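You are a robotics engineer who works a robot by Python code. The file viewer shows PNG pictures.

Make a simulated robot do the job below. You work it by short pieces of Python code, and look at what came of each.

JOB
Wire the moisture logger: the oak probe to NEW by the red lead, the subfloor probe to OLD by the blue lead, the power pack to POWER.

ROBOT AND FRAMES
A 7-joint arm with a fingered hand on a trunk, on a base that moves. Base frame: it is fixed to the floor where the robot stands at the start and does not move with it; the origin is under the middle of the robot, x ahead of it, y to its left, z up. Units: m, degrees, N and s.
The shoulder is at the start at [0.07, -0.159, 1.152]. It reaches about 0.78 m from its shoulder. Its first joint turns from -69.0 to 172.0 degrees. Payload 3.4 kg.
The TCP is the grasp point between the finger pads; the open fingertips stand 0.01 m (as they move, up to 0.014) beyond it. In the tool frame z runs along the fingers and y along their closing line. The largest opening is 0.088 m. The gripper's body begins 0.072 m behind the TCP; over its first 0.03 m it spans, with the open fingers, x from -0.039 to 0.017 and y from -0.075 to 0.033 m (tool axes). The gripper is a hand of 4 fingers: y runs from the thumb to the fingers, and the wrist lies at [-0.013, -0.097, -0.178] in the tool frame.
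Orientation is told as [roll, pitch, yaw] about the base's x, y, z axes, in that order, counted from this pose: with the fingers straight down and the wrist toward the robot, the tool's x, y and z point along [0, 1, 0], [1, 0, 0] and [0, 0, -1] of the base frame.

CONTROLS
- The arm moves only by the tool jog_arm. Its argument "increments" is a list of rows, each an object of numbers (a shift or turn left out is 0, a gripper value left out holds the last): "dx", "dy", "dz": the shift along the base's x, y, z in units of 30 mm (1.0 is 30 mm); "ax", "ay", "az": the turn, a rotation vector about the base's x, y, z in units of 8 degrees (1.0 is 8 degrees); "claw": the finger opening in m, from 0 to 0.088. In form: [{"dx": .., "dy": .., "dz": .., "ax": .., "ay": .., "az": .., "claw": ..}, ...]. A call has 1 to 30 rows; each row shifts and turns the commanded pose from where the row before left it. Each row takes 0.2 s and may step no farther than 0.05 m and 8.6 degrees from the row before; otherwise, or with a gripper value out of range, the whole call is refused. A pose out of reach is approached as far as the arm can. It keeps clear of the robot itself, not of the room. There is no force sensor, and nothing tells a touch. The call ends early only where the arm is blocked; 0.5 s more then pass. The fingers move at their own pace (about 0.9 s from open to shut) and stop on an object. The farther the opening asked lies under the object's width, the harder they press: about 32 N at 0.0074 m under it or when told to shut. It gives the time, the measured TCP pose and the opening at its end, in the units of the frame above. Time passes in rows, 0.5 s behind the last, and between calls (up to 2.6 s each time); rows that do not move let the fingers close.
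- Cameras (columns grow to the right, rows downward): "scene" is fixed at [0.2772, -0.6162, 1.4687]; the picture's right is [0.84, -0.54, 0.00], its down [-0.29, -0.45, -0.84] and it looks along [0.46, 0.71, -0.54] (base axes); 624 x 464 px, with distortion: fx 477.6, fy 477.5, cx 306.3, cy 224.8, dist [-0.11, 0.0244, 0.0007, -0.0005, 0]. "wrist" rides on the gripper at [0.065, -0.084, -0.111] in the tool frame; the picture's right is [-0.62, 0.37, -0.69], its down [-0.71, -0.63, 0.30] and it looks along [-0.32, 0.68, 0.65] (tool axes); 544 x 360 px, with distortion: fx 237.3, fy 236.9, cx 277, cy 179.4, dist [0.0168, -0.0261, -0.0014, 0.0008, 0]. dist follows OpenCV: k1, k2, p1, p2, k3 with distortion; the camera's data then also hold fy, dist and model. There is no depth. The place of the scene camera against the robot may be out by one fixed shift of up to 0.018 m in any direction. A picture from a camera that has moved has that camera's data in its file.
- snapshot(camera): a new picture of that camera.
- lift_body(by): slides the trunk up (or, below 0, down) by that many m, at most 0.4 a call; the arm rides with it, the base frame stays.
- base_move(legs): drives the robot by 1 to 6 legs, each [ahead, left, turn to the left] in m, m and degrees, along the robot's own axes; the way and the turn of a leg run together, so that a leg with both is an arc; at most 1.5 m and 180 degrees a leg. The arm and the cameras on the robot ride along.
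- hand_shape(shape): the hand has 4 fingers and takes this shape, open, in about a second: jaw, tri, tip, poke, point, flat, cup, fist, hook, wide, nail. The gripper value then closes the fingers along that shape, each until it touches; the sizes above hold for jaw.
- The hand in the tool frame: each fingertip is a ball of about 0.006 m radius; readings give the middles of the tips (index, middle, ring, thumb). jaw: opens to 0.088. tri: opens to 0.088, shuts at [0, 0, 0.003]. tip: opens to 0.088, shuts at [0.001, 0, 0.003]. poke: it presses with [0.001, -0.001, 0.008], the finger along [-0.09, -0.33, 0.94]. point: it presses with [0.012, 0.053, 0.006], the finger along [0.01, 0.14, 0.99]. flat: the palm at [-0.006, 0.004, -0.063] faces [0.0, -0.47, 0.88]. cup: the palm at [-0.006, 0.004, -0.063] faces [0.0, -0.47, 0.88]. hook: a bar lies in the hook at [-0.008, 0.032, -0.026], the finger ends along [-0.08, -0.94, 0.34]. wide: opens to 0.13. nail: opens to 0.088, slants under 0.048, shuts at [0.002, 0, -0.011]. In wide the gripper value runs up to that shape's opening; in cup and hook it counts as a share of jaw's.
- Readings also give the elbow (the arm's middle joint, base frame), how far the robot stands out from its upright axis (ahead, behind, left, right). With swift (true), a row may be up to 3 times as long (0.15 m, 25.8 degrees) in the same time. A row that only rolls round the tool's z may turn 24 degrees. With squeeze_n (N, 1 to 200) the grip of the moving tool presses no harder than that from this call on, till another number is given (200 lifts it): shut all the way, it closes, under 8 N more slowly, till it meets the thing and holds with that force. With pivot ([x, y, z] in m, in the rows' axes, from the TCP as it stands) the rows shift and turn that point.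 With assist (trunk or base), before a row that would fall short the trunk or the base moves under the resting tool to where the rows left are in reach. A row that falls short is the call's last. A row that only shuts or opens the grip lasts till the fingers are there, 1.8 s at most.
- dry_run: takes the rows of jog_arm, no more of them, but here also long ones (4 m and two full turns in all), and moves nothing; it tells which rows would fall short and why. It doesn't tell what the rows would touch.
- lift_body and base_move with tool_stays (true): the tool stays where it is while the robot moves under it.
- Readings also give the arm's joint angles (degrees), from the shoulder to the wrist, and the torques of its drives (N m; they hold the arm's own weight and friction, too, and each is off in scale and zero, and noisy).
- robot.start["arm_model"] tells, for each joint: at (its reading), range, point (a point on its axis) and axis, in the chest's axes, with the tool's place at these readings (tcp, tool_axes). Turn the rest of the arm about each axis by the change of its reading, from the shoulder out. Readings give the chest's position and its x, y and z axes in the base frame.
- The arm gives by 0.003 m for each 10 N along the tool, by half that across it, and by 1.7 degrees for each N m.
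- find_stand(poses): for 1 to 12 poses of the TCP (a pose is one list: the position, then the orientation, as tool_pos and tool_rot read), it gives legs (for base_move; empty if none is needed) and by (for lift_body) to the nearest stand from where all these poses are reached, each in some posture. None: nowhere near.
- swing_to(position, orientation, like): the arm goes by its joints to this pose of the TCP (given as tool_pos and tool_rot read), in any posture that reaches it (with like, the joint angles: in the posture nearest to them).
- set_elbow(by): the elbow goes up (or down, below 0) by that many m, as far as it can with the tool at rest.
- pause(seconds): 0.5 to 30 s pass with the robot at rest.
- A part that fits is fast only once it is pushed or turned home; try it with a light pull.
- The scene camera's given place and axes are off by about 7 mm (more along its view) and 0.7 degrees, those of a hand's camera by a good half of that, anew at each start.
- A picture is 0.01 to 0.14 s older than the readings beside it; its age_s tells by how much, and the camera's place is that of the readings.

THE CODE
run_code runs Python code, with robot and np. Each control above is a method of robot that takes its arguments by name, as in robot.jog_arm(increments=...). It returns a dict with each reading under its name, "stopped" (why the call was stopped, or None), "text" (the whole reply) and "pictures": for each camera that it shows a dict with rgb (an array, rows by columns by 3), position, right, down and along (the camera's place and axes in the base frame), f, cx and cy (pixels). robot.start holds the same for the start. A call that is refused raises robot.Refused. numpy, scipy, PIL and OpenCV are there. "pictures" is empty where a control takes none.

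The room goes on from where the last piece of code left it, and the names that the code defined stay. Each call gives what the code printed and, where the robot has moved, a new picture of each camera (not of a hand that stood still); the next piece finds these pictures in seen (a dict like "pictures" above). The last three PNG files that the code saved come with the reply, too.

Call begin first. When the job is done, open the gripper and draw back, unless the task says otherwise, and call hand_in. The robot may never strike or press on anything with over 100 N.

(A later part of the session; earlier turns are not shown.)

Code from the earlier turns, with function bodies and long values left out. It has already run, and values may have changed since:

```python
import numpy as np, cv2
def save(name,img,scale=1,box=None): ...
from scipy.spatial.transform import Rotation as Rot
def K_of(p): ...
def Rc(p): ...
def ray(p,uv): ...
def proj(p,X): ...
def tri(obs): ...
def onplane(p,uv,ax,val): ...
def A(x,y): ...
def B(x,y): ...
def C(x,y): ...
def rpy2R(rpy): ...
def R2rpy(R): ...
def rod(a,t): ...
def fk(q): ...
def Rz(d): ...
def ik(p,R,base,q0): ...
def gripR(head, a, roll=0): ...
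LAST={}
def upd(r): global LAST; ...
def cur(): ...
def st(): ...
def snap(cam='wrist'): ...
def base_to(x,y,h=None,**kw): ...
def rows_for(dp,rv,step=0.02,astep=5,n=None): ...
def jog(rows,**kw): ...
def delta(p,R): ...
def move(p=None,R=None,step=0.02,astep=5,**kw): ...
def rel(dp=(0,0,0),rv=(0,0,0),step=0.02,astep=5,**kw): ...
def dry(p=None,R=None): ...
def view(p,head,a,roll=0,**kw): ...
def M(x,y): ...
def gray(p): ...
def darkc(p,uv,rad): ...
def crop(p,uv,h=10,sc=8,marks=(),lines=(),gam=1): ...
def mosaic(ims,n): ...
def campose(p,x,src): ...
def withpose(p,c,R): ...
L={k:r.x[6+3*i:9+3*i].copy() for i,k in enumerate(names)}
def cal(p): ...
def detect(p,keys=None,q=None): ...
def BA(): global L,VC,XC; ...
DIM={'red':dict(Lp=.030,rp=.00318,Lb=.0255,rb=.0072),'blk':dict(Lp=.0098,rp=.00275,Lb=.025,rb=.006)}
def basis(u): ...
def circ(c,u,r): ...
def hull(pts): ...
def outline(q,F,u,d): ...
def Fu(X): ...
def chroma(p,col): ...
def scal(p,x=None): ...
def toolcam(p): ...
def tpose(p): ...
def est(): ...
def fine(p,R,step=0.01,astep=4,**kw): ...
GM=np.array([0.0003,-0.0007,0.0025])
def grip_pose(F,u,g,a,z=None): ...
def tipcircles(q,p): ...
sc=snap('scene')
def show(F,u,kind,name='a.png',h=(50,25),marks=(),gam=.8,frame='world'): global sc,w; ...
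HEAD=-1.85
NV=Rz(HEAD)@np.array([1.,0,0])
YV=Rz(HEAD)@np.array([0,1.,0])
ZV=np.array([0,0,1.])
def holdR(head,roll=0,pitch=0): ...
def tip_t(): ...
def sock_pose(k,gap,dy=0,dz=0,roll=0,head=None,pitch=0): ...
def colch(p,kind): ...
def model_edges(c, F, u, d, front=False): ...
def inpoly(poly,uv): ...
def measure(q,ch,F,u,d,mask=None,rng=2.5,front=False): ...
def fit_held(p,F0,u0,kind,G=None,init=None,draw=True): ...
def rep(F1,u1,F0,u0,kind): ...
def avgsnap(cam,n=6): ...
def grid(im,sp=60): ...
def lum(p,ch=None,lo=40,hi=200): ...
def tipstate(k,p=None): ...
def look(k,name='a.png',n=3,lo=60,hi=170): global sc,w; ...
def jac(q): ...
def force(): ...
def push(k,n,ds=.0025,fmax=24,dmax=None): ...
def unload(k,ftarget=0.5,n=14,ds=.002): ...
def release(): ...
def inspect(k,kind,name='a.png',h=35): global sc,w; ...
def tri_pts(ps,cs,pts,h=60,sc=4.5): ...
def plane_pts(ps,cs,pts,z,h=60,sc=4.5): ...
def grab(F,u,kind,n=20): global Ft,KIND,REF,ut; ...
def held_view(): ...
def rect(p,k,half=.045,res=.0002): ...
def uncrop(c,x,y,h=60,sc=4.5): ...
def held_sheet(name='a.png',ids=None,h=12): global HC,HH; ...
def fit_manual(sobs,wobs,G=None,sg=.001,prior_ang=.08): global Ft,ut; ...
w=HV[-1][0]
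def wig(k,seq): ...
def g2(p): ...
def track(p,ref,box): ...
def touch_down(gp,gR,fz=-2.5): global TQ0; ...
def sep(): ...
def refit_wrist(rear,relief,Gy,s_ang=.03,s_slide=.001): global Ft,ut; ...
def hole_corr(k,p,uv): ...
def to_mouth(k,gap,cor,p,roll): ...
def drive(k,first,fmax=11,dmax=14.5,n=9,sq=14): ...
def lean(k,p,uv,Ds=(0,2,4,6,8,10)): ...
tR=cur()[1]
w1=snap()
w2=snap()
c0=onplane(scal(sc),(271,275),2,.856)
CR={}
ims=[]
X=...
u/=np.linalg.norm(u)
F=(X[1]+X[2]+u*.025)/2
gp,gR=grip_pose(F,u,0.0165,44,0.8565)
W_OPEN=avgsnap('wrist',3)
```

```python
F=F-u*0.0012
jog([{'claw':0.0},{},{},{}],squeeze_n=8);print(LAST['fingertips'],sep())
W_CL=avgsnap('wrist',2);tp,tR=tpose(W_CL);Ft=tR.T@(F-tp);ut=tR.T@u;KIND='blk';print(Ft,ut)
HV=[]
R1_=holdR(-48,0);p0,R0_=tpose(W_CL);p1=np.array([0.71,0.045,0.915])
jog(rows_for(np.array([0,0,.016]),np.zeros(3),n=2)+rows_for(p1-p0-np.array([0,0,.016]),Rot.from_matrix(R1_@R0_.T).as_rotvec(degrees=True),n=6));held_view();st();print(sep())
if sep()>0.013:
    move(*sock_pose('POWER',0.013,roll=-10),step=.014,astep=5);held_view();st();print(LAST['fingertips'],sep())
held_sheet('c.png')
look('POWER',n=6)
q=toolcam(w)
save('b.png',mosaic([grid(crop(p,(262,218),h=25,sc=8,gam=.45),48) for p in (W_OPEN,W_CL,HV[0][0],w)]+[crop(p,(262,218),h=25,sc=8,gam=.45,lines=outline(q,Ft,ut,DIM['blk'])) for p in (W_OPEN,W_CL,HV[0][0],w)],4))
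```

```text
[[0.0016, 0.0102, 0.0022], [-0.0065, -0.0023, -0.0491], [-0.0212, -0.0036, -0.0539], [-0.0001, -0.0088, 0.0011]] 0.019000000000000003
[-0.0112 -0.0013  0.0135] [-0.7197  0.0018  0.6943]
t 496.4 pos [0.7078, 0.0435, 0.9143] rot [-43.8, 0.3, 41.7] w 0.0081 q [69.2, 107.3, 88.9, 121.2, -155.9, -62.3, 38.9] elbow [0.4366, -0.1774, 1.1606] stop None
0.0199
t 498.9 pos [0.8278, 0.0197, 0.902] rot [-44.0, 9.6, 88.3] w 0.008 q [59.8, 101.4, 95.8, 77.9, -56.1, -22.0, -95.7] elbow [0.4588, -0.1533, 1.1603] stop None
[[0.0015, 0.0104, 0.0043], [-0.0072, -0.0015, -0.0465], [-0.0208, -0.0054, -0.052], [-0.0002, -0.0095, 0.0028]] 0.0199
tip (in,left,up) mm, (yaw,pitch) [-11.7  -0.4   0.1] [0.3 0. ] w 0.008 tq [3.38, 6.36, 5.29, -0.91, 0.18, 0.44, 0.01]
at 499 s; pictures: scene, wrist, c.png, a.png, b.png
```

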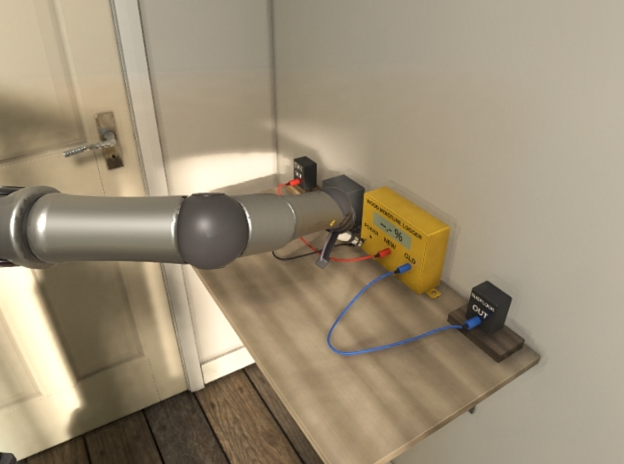

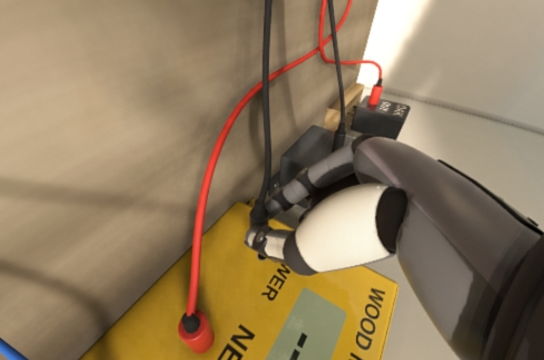

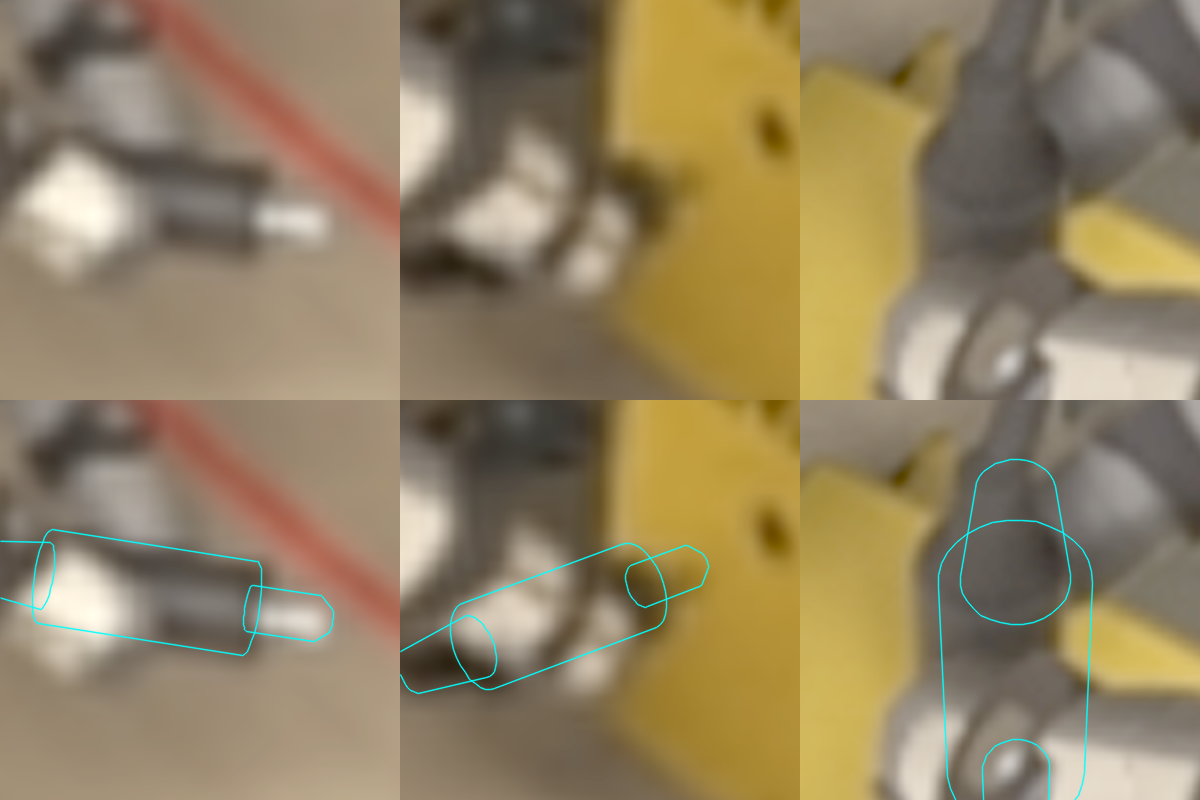

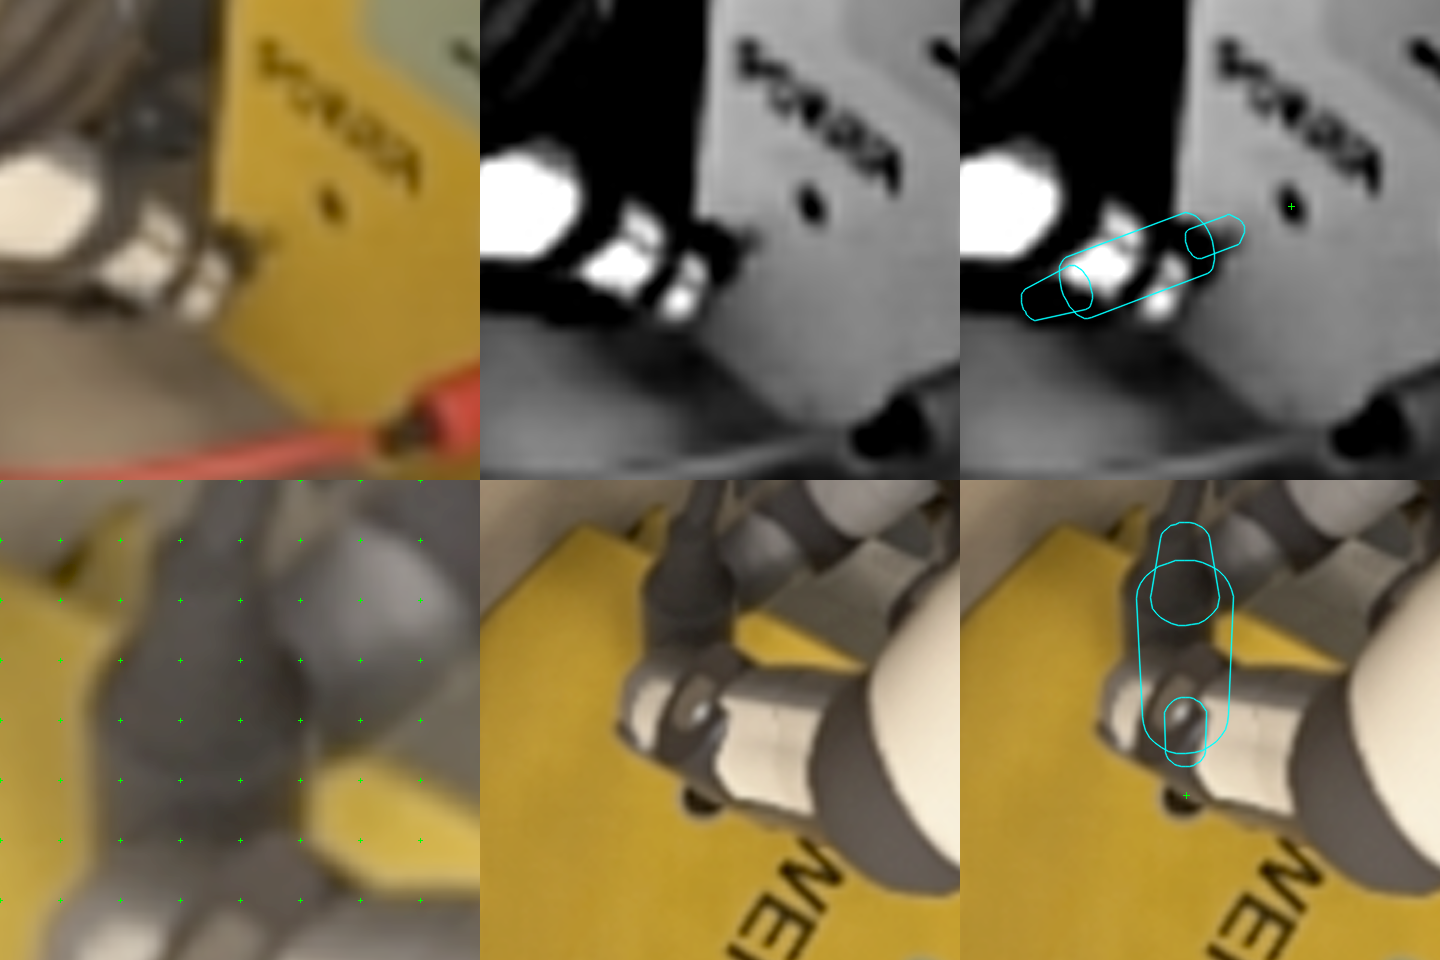

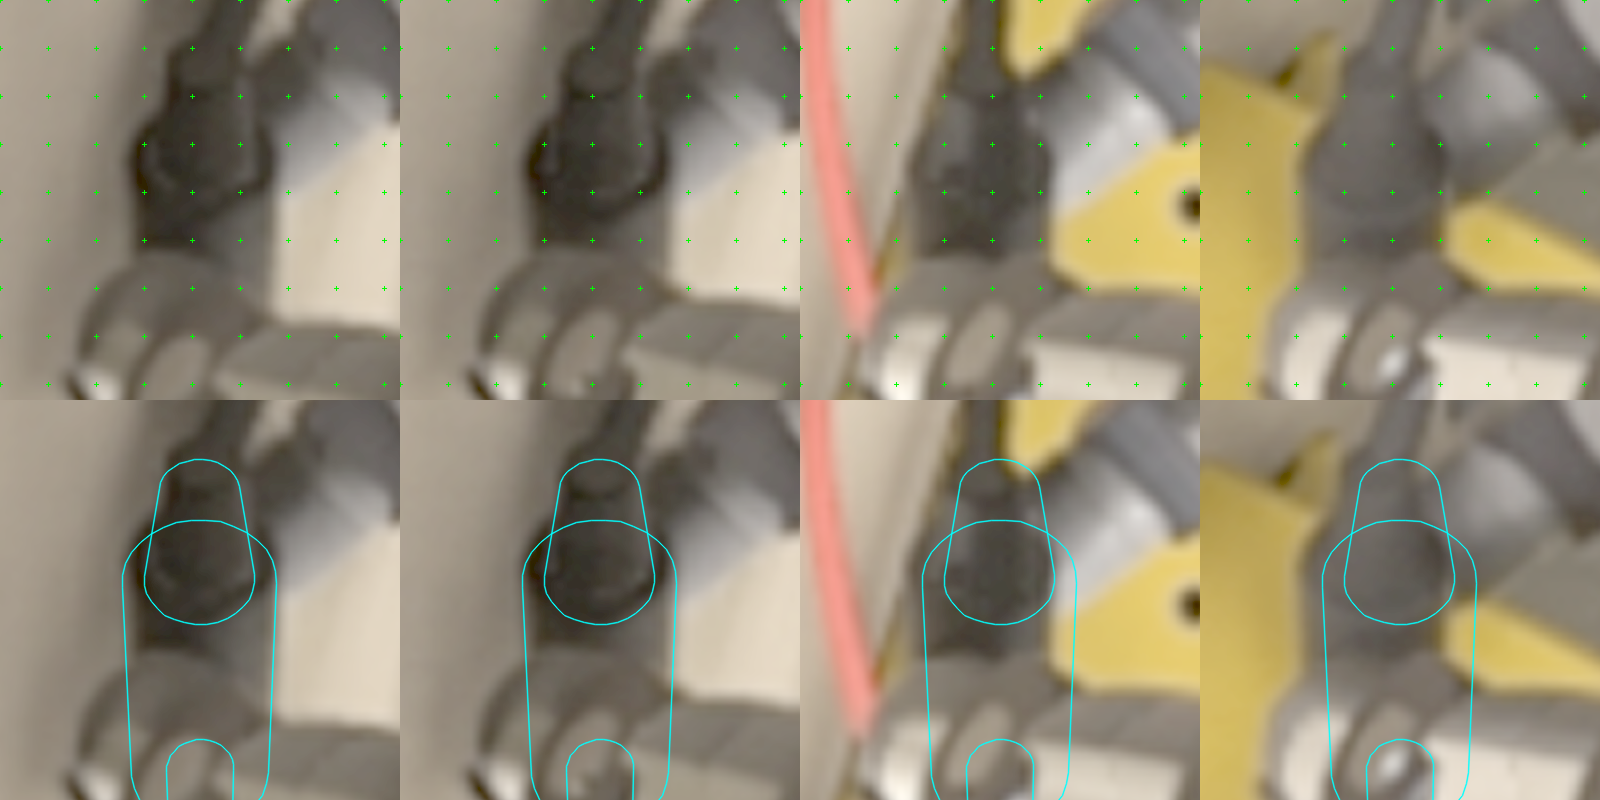

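```python
Gm=np.mean([(h[0]['tips'][0]+h[0]['tips'][3])/2 for h in HV],0);print(Gm)
fit_manual({0:[(.0098,333,223,.4),(0,256,213,.4)],1:[(.0098,306,177,.4),(0,250,195,.5)]},[(-.025,191,168,.35),(-.035,195,75,.5)],Gm,prior_ang=.04,sg=.0012)
cor=hole_corr('POWER',w,(265-48+(703-480)/5,240-48+(797-480)/5));print('cor',cor*1000)
t=to_mouth('POWER',0.003,cor,w,-10);TQ0=np.array(LAST['joint torques'])
look('POWER','c.png',n=4)
ims=[]
if sep()>0.013:
    rel(NV*0.0055-(YV*t[1]+ZV*t[2])*0.0004,step=.0015);print(tipstate('POWER')[0],force(),sep())
    fprev=1.0
    for i in range(4):
        if sep()<0.012: print('LOST');break
        f=force();df=np.clip(f[0]-fprev,0,4);fprev=max(fprev,f[0])
        rel(NV*.0018+(-YV*.00028+ZV*.00005)*df,step=.001,**(dict(squeeze_n=14) if i==0 else {}));p=snap();f=force();t=tipstate('POWER',p)[0];print(t,f,round(sep(),4),LAST['fingertips'][0],LAST['fingertips'][3])
        ims.append(crop(p,(259,208),h=22,sc=9,gam=.5,lines=outline(cal(p),L['POWER']-NV*.006,NV,DIM['blk'])[::2]))
        if f[0]>6.5: break
    save('b.png',mosaic(ims,len(ims)))
look('POWER',n=4)
```

```text
[0.0006 0.0004 0.0036]
tip shift fwd,left,up mm [ 0.7  0.4 -1.8] yaw,pitch-up [-0.8  0.5]
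[ 0.1  0.5  0.7  0.4  0.7 -0.1  0.3  0.3 -0.4 -0.2  0.  -0.5 -0.8  0.3  0.9 -0.3 -0.8  0.4 -0.6  0.9 -0.6 -0.3  0.3  0.1  0.1  0.2]
[-0.0104 -0.0008  0.0154] [-0.7258 -0.0126  0.6877]
cor [0.0128 0.3948 0.1797]
at mouth [-3.  -0.2  0.4] 0.0204
tip (in,left,up) mm, (yaw,pitch) [-3.  -0.2  0.4] [0.  0.2] w 0.0092 tq [3.47, 6.58, 5.32, -0.73, 0.17, 0.47, 0.06]
[ 1.5 -1.  -0. ] [ 1.7 -0.2 -0.2] 0.020200000000000003
[ 3.8 -0.4  0.4] [ 3.6  0.5 -0.6] 0.0175 [0.0024, 0.0084, 0.0025] [0.0002, -0.0091, 0.0025]
[ 3.7 -0.3  1. ] [ 4.8  0.3 -0.9] 0.0175 [0.0024, 0.0084, 0.0025] [0.0002, -0.0091, 0.0025]
[ 4.8 -1.7  0.3] [ 6.1 -0.  -1.1] 0.0175 [0.0024, 0.0084, 0.0025] [0.0002, -0.0091, 0.0025]
[ 6.2 -1.6  0.2] [ 7.8 -0.2 -1. ] 0.0175 [0.0024, 0.0084, 0.0025] [0.0002, -0.0091, 0.0025]
tip (in,left,up) mm, (yaw,pitch) [ 6.2 -1.6  0.2] [ 0.1 -0.1] w 0.0083 tq [4.81, 6.9, 5.91, -3.15, -0.11, 1.55, -0.23]
at 504 s; pictures: scene, wrist, c.png, b.png, a.png
```

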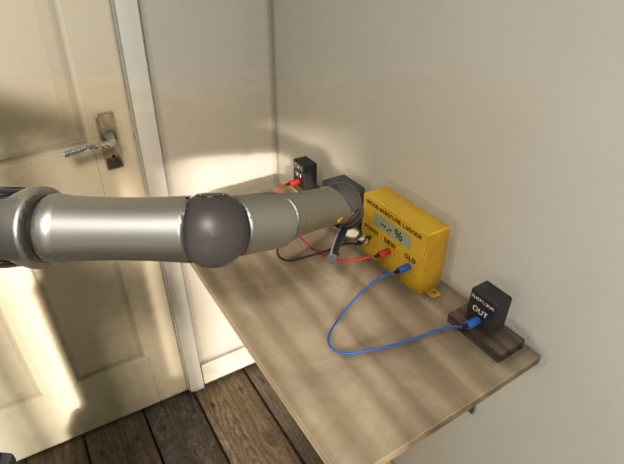

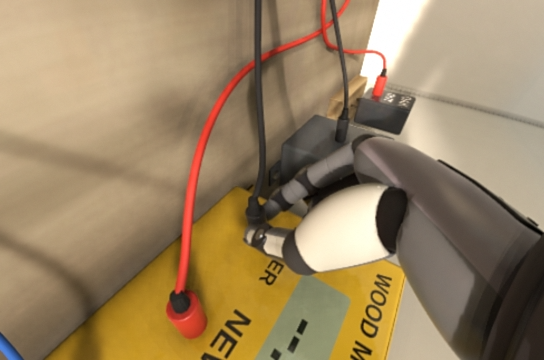

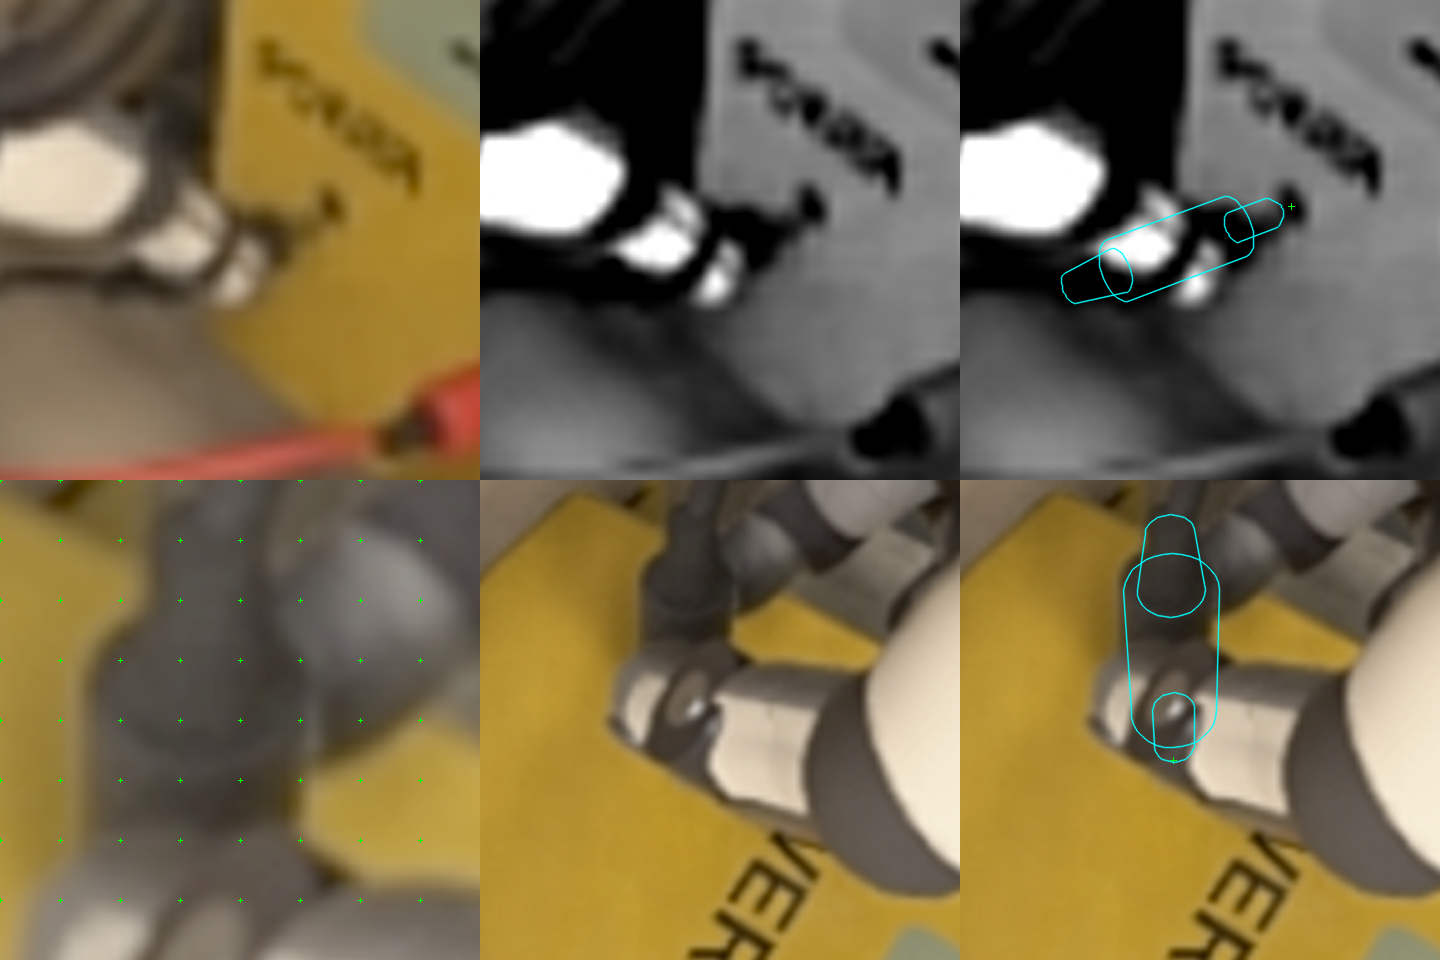

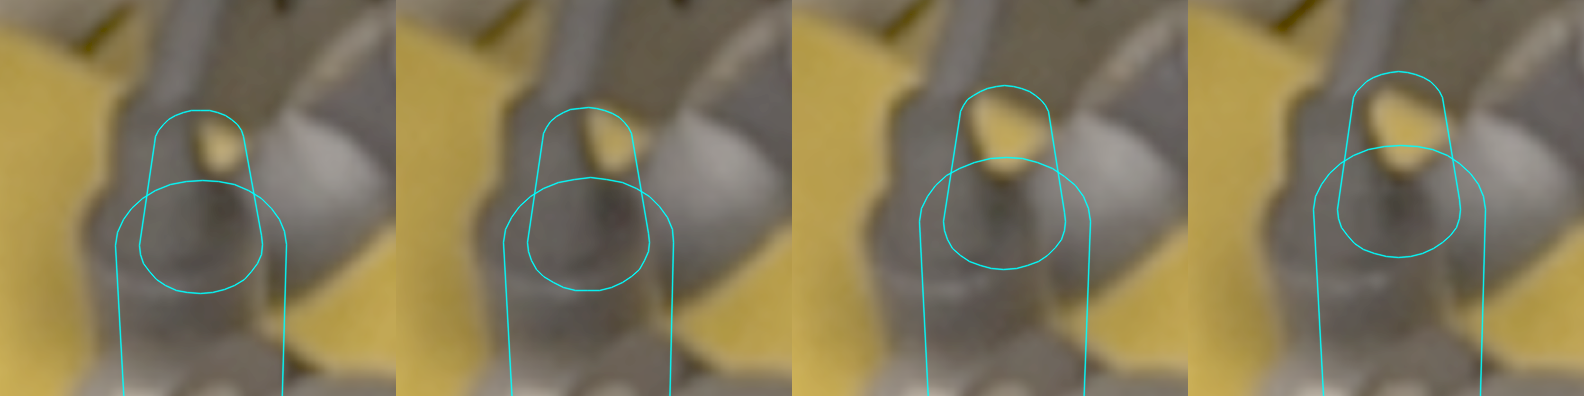

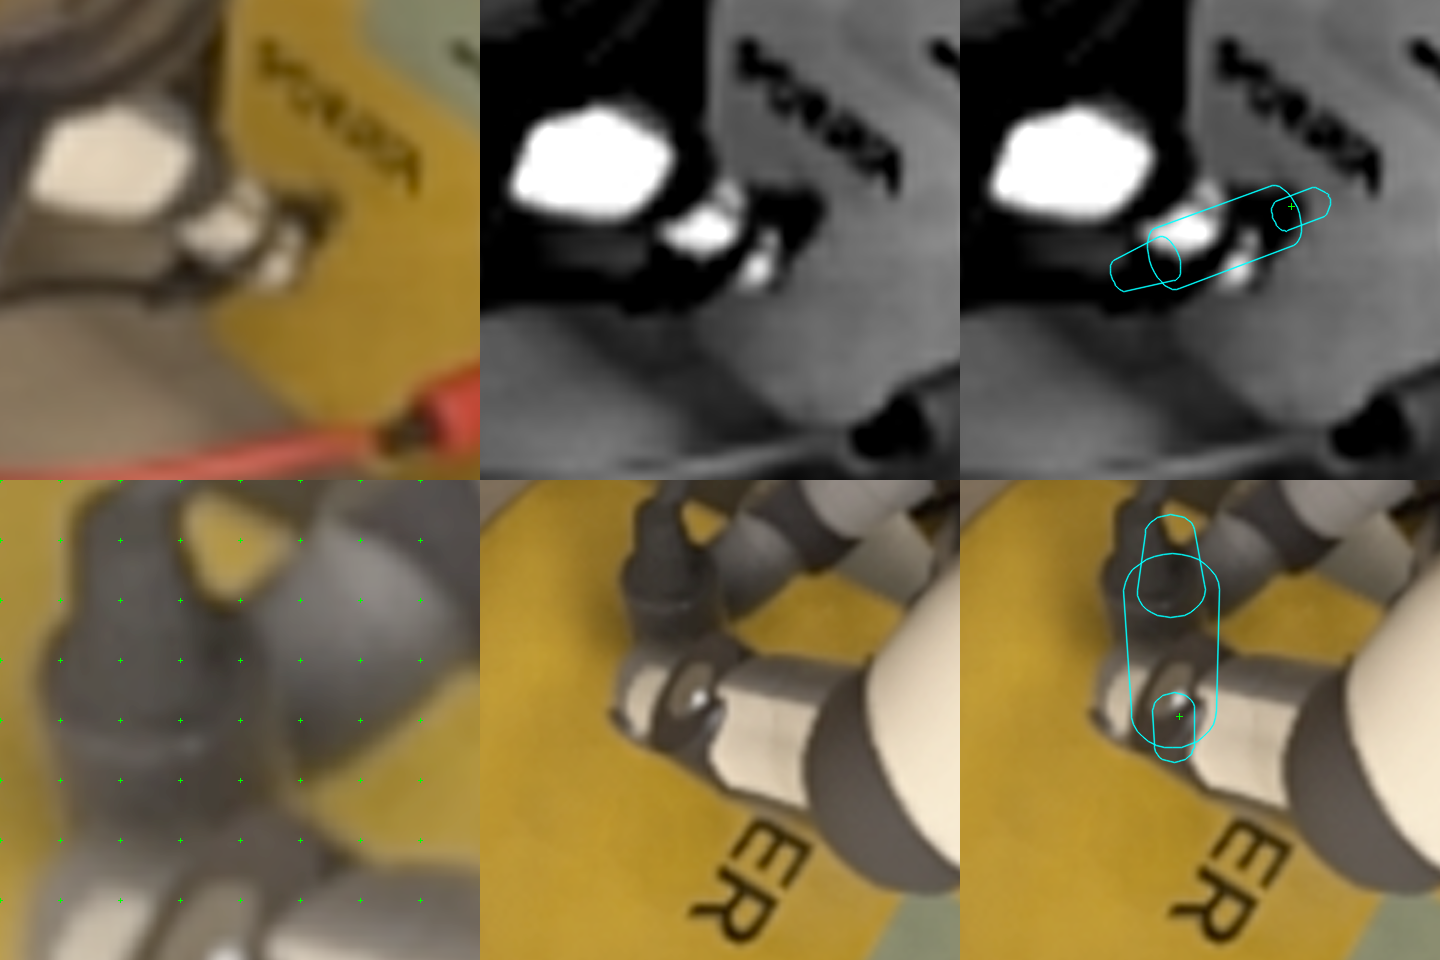

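```python
lean('POWER',w,(254.4,212.0),(2,4,6))
ims=[]
for i in range(2):
    rel(ZV*.0015+YV*.0007,step=.002);p=snap();print(tipstate('POWER',p)[0],force(),round(sep(),4),LAST['fingertips'][0],LAST['fingertips'][3])
    ims.append(crop(p,(259,208),h=22,sc=9,gam=.5,lines=outline(cal(p),L['POWER']-NV*.004,NV,DIM['blk'])[::2]))
    if sep()<0.012: break
for i in range(2):
    if sep()<0.012: break
    rel(NV*.0016,step=.001);p=snap();print(tipstate('POWER',p)[0],force(),round(sep(),4),LAST['fingertips'][0],LAST['fingertips'][3])
    ims.append(crop(p,(259,208),h=22,sc=9,gam=.5,lines=outline(cal(p),L['POWER']-NV*.004,NV,DIM['blk'])[::2]))
save('b.png',mosaic(ims,len(ims)))
look('POWER',n=4,lo=30,hi=150)
```

```text
depth 2 rear left,up mm [-4.9 -0.8] width px 19.64
depth 4 rear left,up mm [-3.6 -1.8] width px 19.27
depth 6 rear left,up mm [-2.2 -2.8] width px 18.92
[ 6.4 -1.6  0.9] [ 7.7 -0.3 -0.6] 0.0175 [0.0024, 0.0084, 0.0025] [0.0002, -0.0091, 0.0025]
[ 6.7 -1.   4.3] [ 8.1 -0.1 -0.7] 0.0172 [0.0024, 0.0084, 0.0025] [0.0021, -0.0088, 0.0021]
[11.9  1.7  5.5] [ 0.7 -2.5 -6. ] 0.0071 [0.0031, 0.0038, 0.0023] [-0.0003, -0.0033, 0.0]
tip (in,left,up) mm, (yaw,pitch) [11.7  2.2  5.4] [-0.   0.3] w 0.0083 tq [1.56, 6.17, 2.6, -1.88, -0.17, -0.26, -0.02]
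at 506 s; pictures: scene, wrist, b.png, a.png
```

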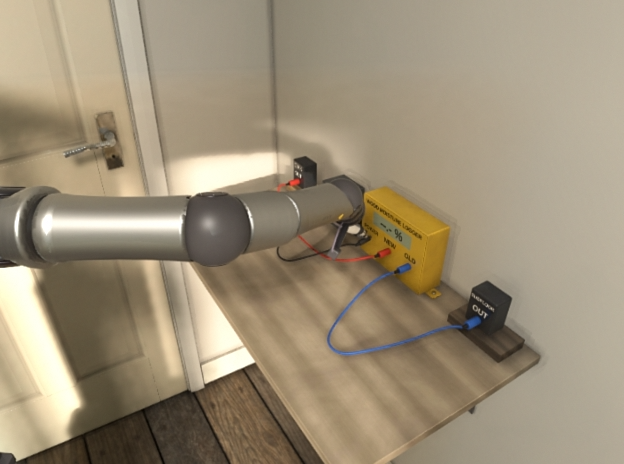

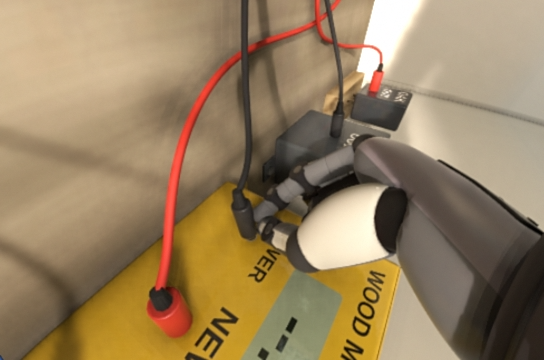

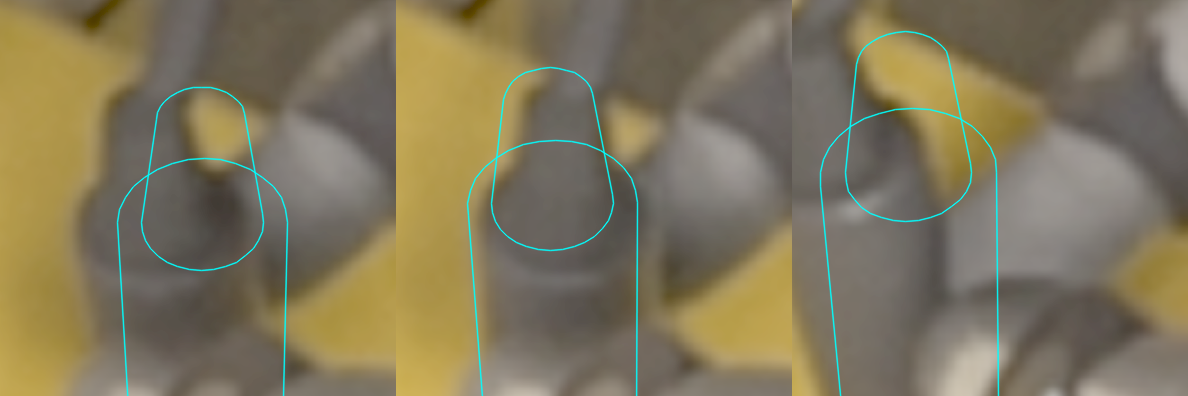

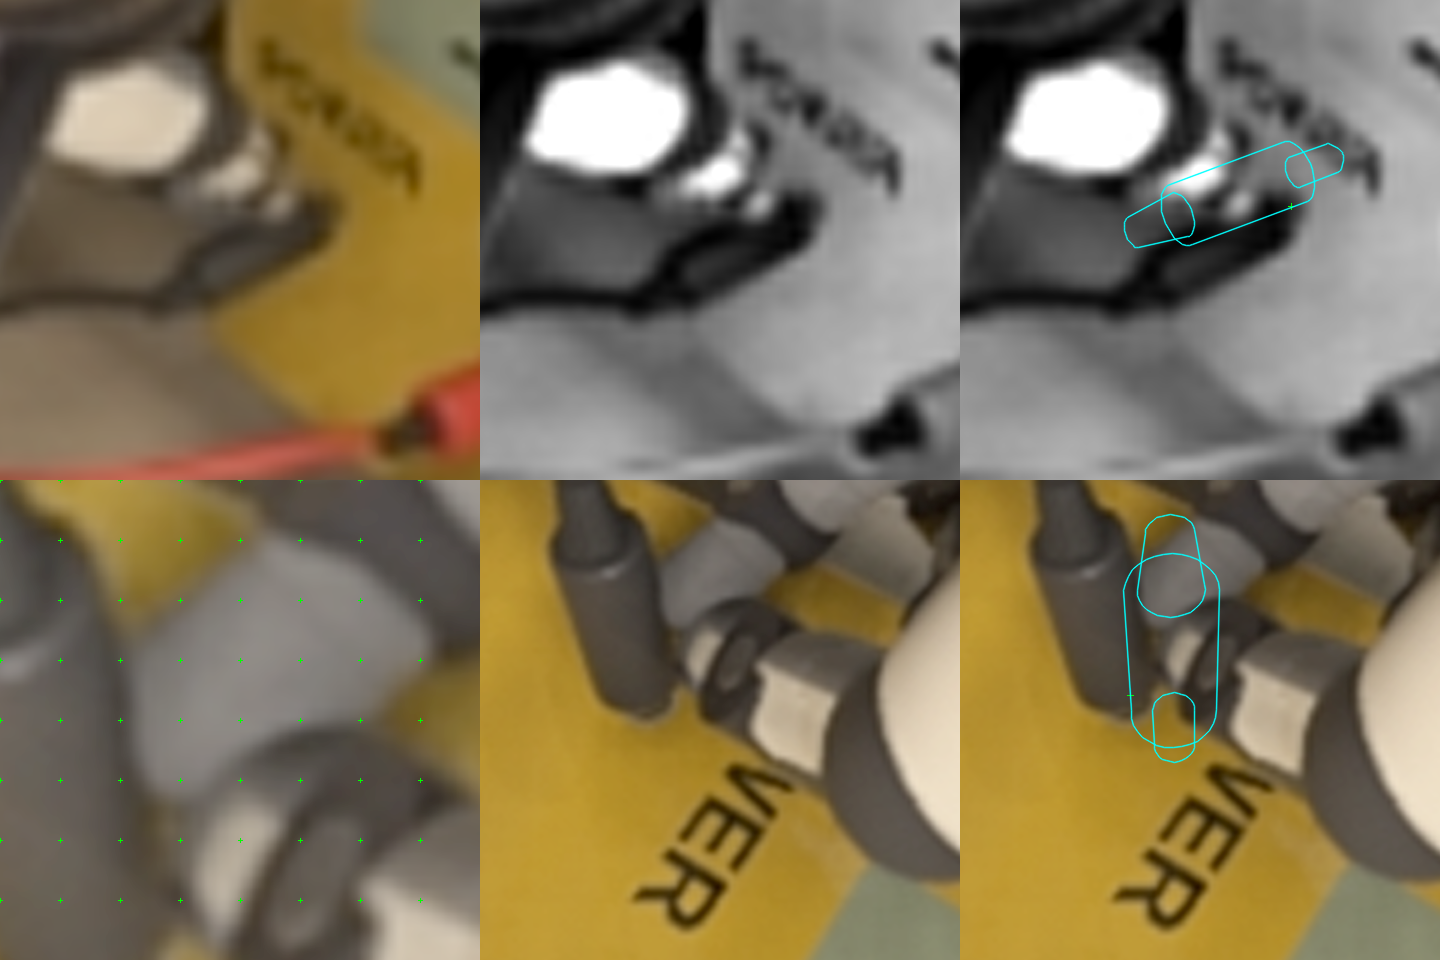

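```python
st()
print(force(), sep())
```

```text
t 505.8 pos [0.851, 0.0196, 0.9092] rot [-43.7, 10.2, 88.7] w 0.0083 q [62.4, 96.8, 96.8, 69.0, -54.2, -27.8, -100.2] elbow [0.4683, -0.1374, 1.146] stop None
[ 0.7 -2.5 -6. ] 0.0071
at 506 s; pictures: none, as the robot has not moved
```

```python
rel([0,0,.003],step=.002);print(force(),sep())
rel([0,0,.004],step=.002);print(force(),sep())
rel(np.array([0,0,.006]),step=.003);print(force(),sep())
jog([{'claw':0.026},{},{}]);print(force(),sep())
inspect('POWER','blk',h=45)
save('b.png',w['rgb'])
```

```text
[-0.6 -1.1 -0.5] 0.0091
[-0.2  0.2  0.1] 0.0079
[-0.9 -0.2  0.3] 0.0065
[-0.   0.4 -0.3] 0.0388
at 510 s; pictures: scene, wrist, a.png, b.png
```

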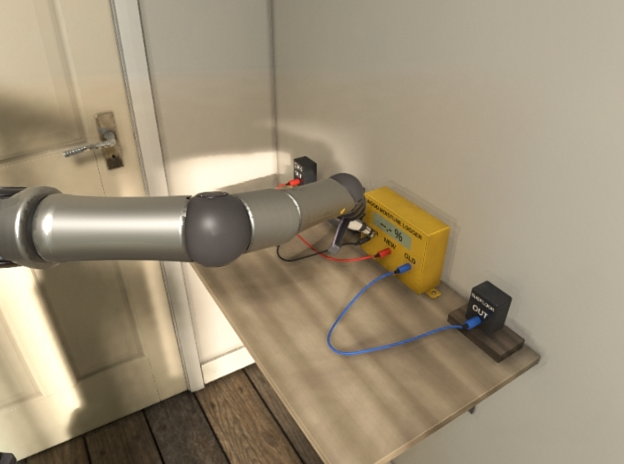

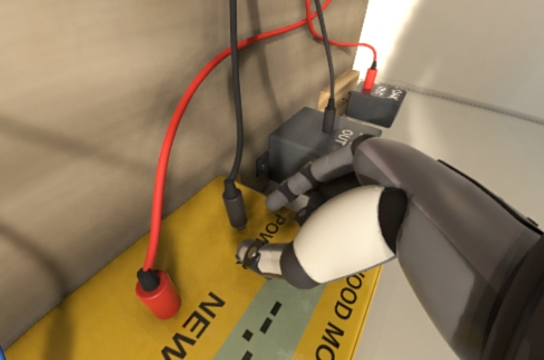

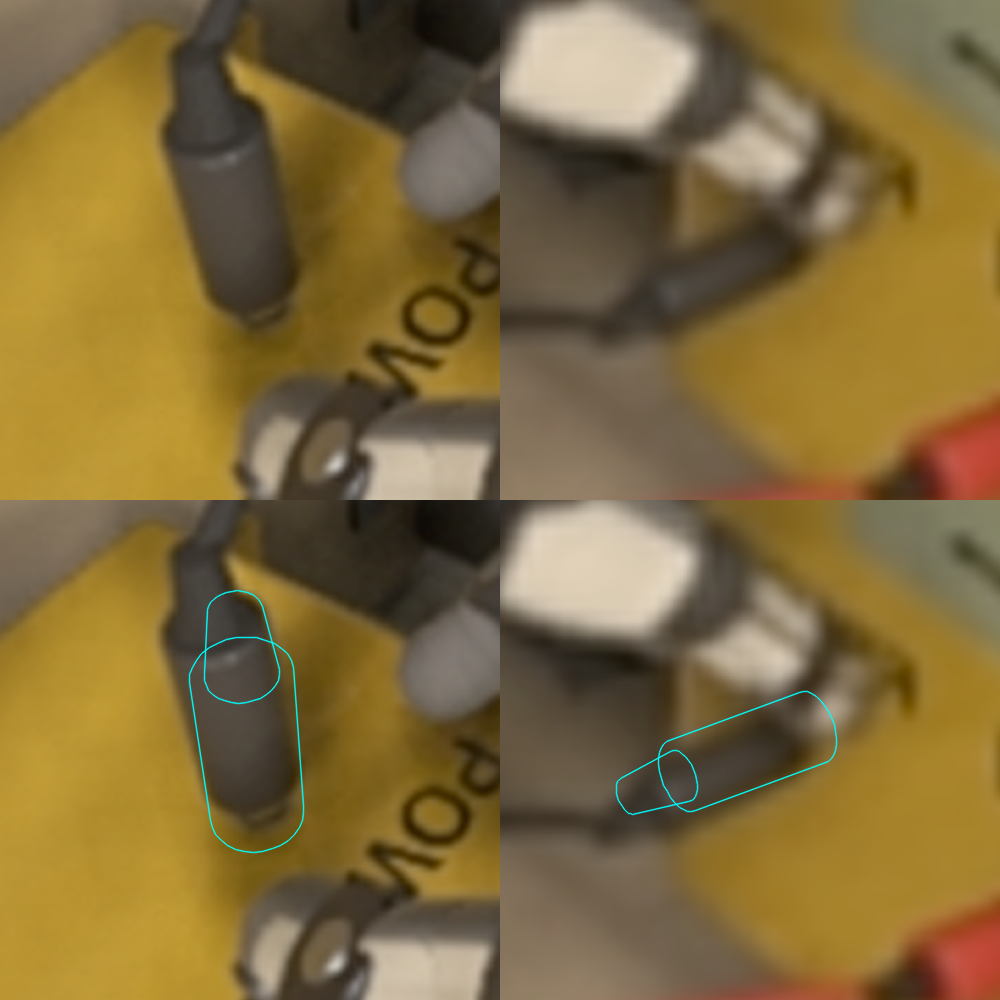

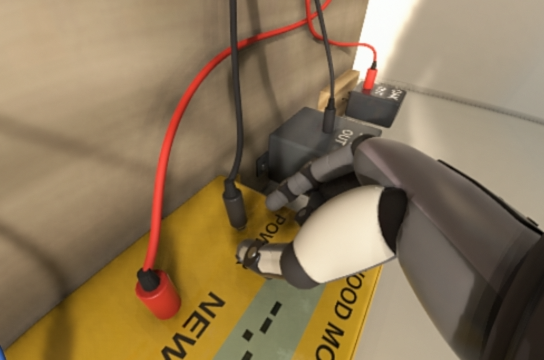

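```python
print(GM, DIM)
TQ0=np.array(LAST['joint torques'])
def hang(k,D,yaw,pitch):
    u=NV+YV*np.tan(np.radians(yaw))+ZV*np.tan(np.radians(pitch));u/=np.linalg.norm(u)
    return L[k]-u*(.0098-D*1e-3),u
q=cal(w);qs=scal(sc)
ims=[]
for D,ya,pi in [(4,0,6),(4,0,9),(5,2,9),(3,-2,6)]:
    F,u=hang('POWER',D,ya,pi)
    ims.append(crop(q,proj(q,L['POWER']-NV*.018),h=36,sc=5,gam=.7,lines=outline(q,F,u,DIM['blk'])))
for D,ya,pi in [(4,0,6),(4,0,9),(5,2,9),(3,-2,6)]:
    F,u=hang('POWER',D,ya,pi)
    ims.append(crop(qs,proj(qs,L['POWER']-NV*.018),h=18,sc=10,gam=.7,lines=outline(qs,F,u,DIM['blk'])))
save('a.png',mosaic(ims,4))
```

```text
[ 0.0003 -0.0007  0.0025] {'red': {'Lp': 0.03, 'rp': 0.00318, 'Lb': 0.0255, 'rb': 0.0069}, 'blk': {'Lp': 0.0098, 'rp': 0.00275, 'Lb': 0.025, 'rb': 0.0056}, 'blu': {'Lp': 0.03, 'rp': 0.00318, 'Lb': 0.0255, 'rb': 0.0069}}
at 510 s; pictures: a.png
```

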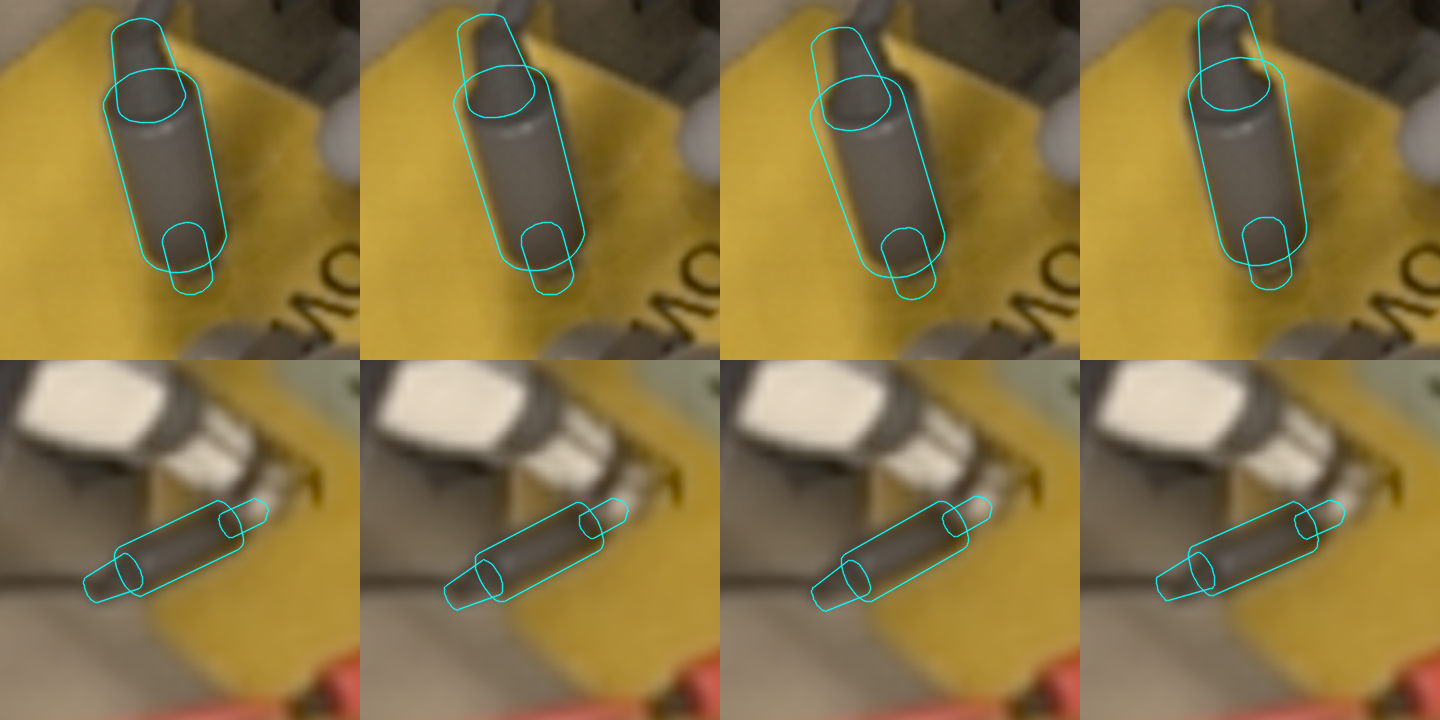

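```python
F,u=hang('POWER',4.6,-.7,6.5)
R=gripR(HEAD,44,-10)
print(np.round(Rot.from_matrix(R@est()[1].T).as_rotvec(degrees=True),1))
G=F-u*.016
dn=R[:,2]-u*(R[:,2]@u);dn/=np.linalg.norm(dn)
tcp=G+dn*.0008-R@GM
print(tcp,est()[0],LAST['fingertips'])
jog([{'claw':0.023},{},{}])
fine(tcp-dn*.010,R,step=.004);fine(tcp,R,step=.003);fine(tcp,R,step=.003)
print(force(),est()[0]-tcp,LAST['fingertips'])
show(F,u,'blk',h=(45,20))
```

```text
[ 0.4 -0.6 -0.7]
[0.8447 0.0187 0.8984] [0.8513 0.0204 0.9189] [[0.0, 0.019, 0.004], [-0.0078, -0.0029, -0.0401], [-0.0209, -0.0062, -0.0461], [0.0, -0.0198, 0.0018]]
[-0.2 -0.5  0.3] [ 0.      0.0003 -0.0001] [[0.0001, 0.0171, 0.0037], [-0.0069, -0.0034, -0.0383], [-0.0209, -0.0062, -0.0461], [-0.0002, -0.0187, 0.0017]]
at 514 s; pictures: scene, wrist, a.png
```

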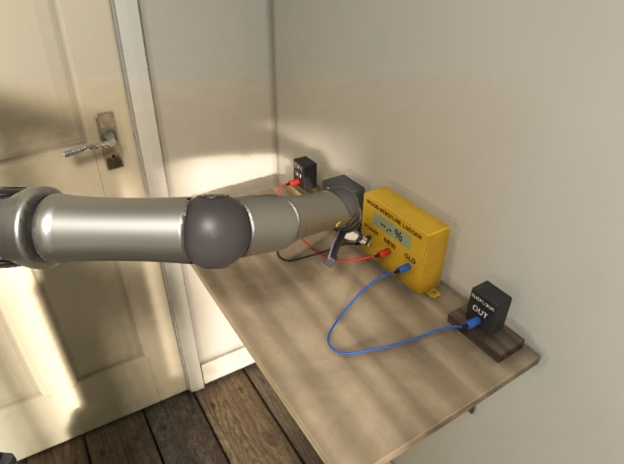

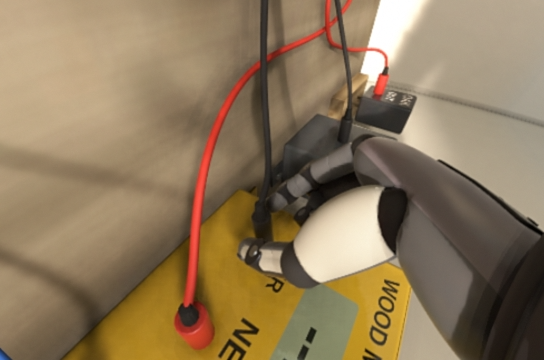

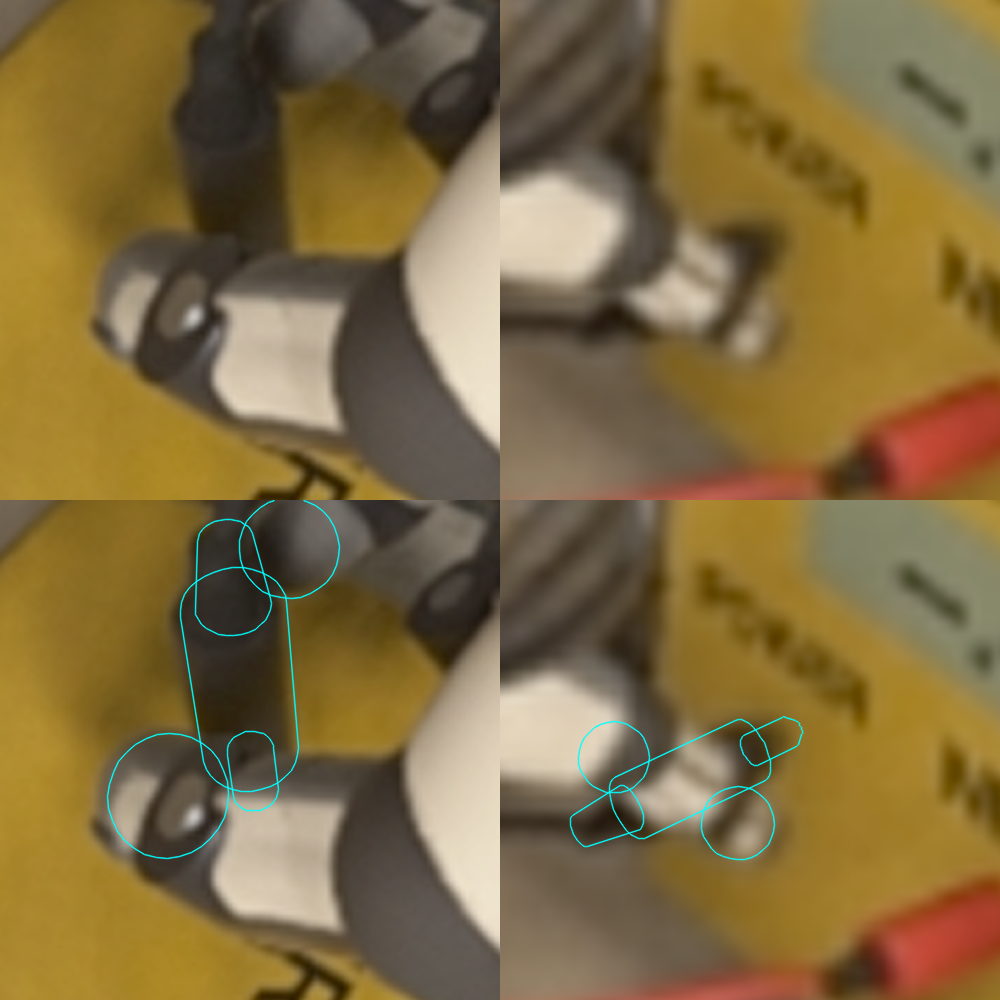

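```python
rel(dn*.0006,step=.002)
F2,u2=hang('POWER',4.6,-.3,7.5)
TQ0=np.array(LAST['joint torques'])
jog([{'claw':0.0}],squeeze_n=10);jog([{'claw':0.0},{},{},{}]);print(force(),sep(),LAST['fingertips'])
show(F2,u2,'blk',h=(45,20))
tp,tR=tpose(w);Ft=tR.T@(F2-tp);ut=tR.T@u2;KIND='blk';print(Ft,ut,tipstate('POWER'))
```

```text
[ 1.4  0.3 -0.8] 0.0204 [[0.0006, 0.0087, 0.0034], [-0.0075, -0.0021, -0.047], [-0.0213, -0.0051, -0.0529], [0.0001, -0.0117, 0.002]]
[-0.0117 -0.0017  0.012 ] [-0.7985 -0.0295  0.6012] (array([ 4.6, -0. ,  0.6]), array([-0.3,  7.5]))
at 517 s; pictures: scene, wrist, a.png
```

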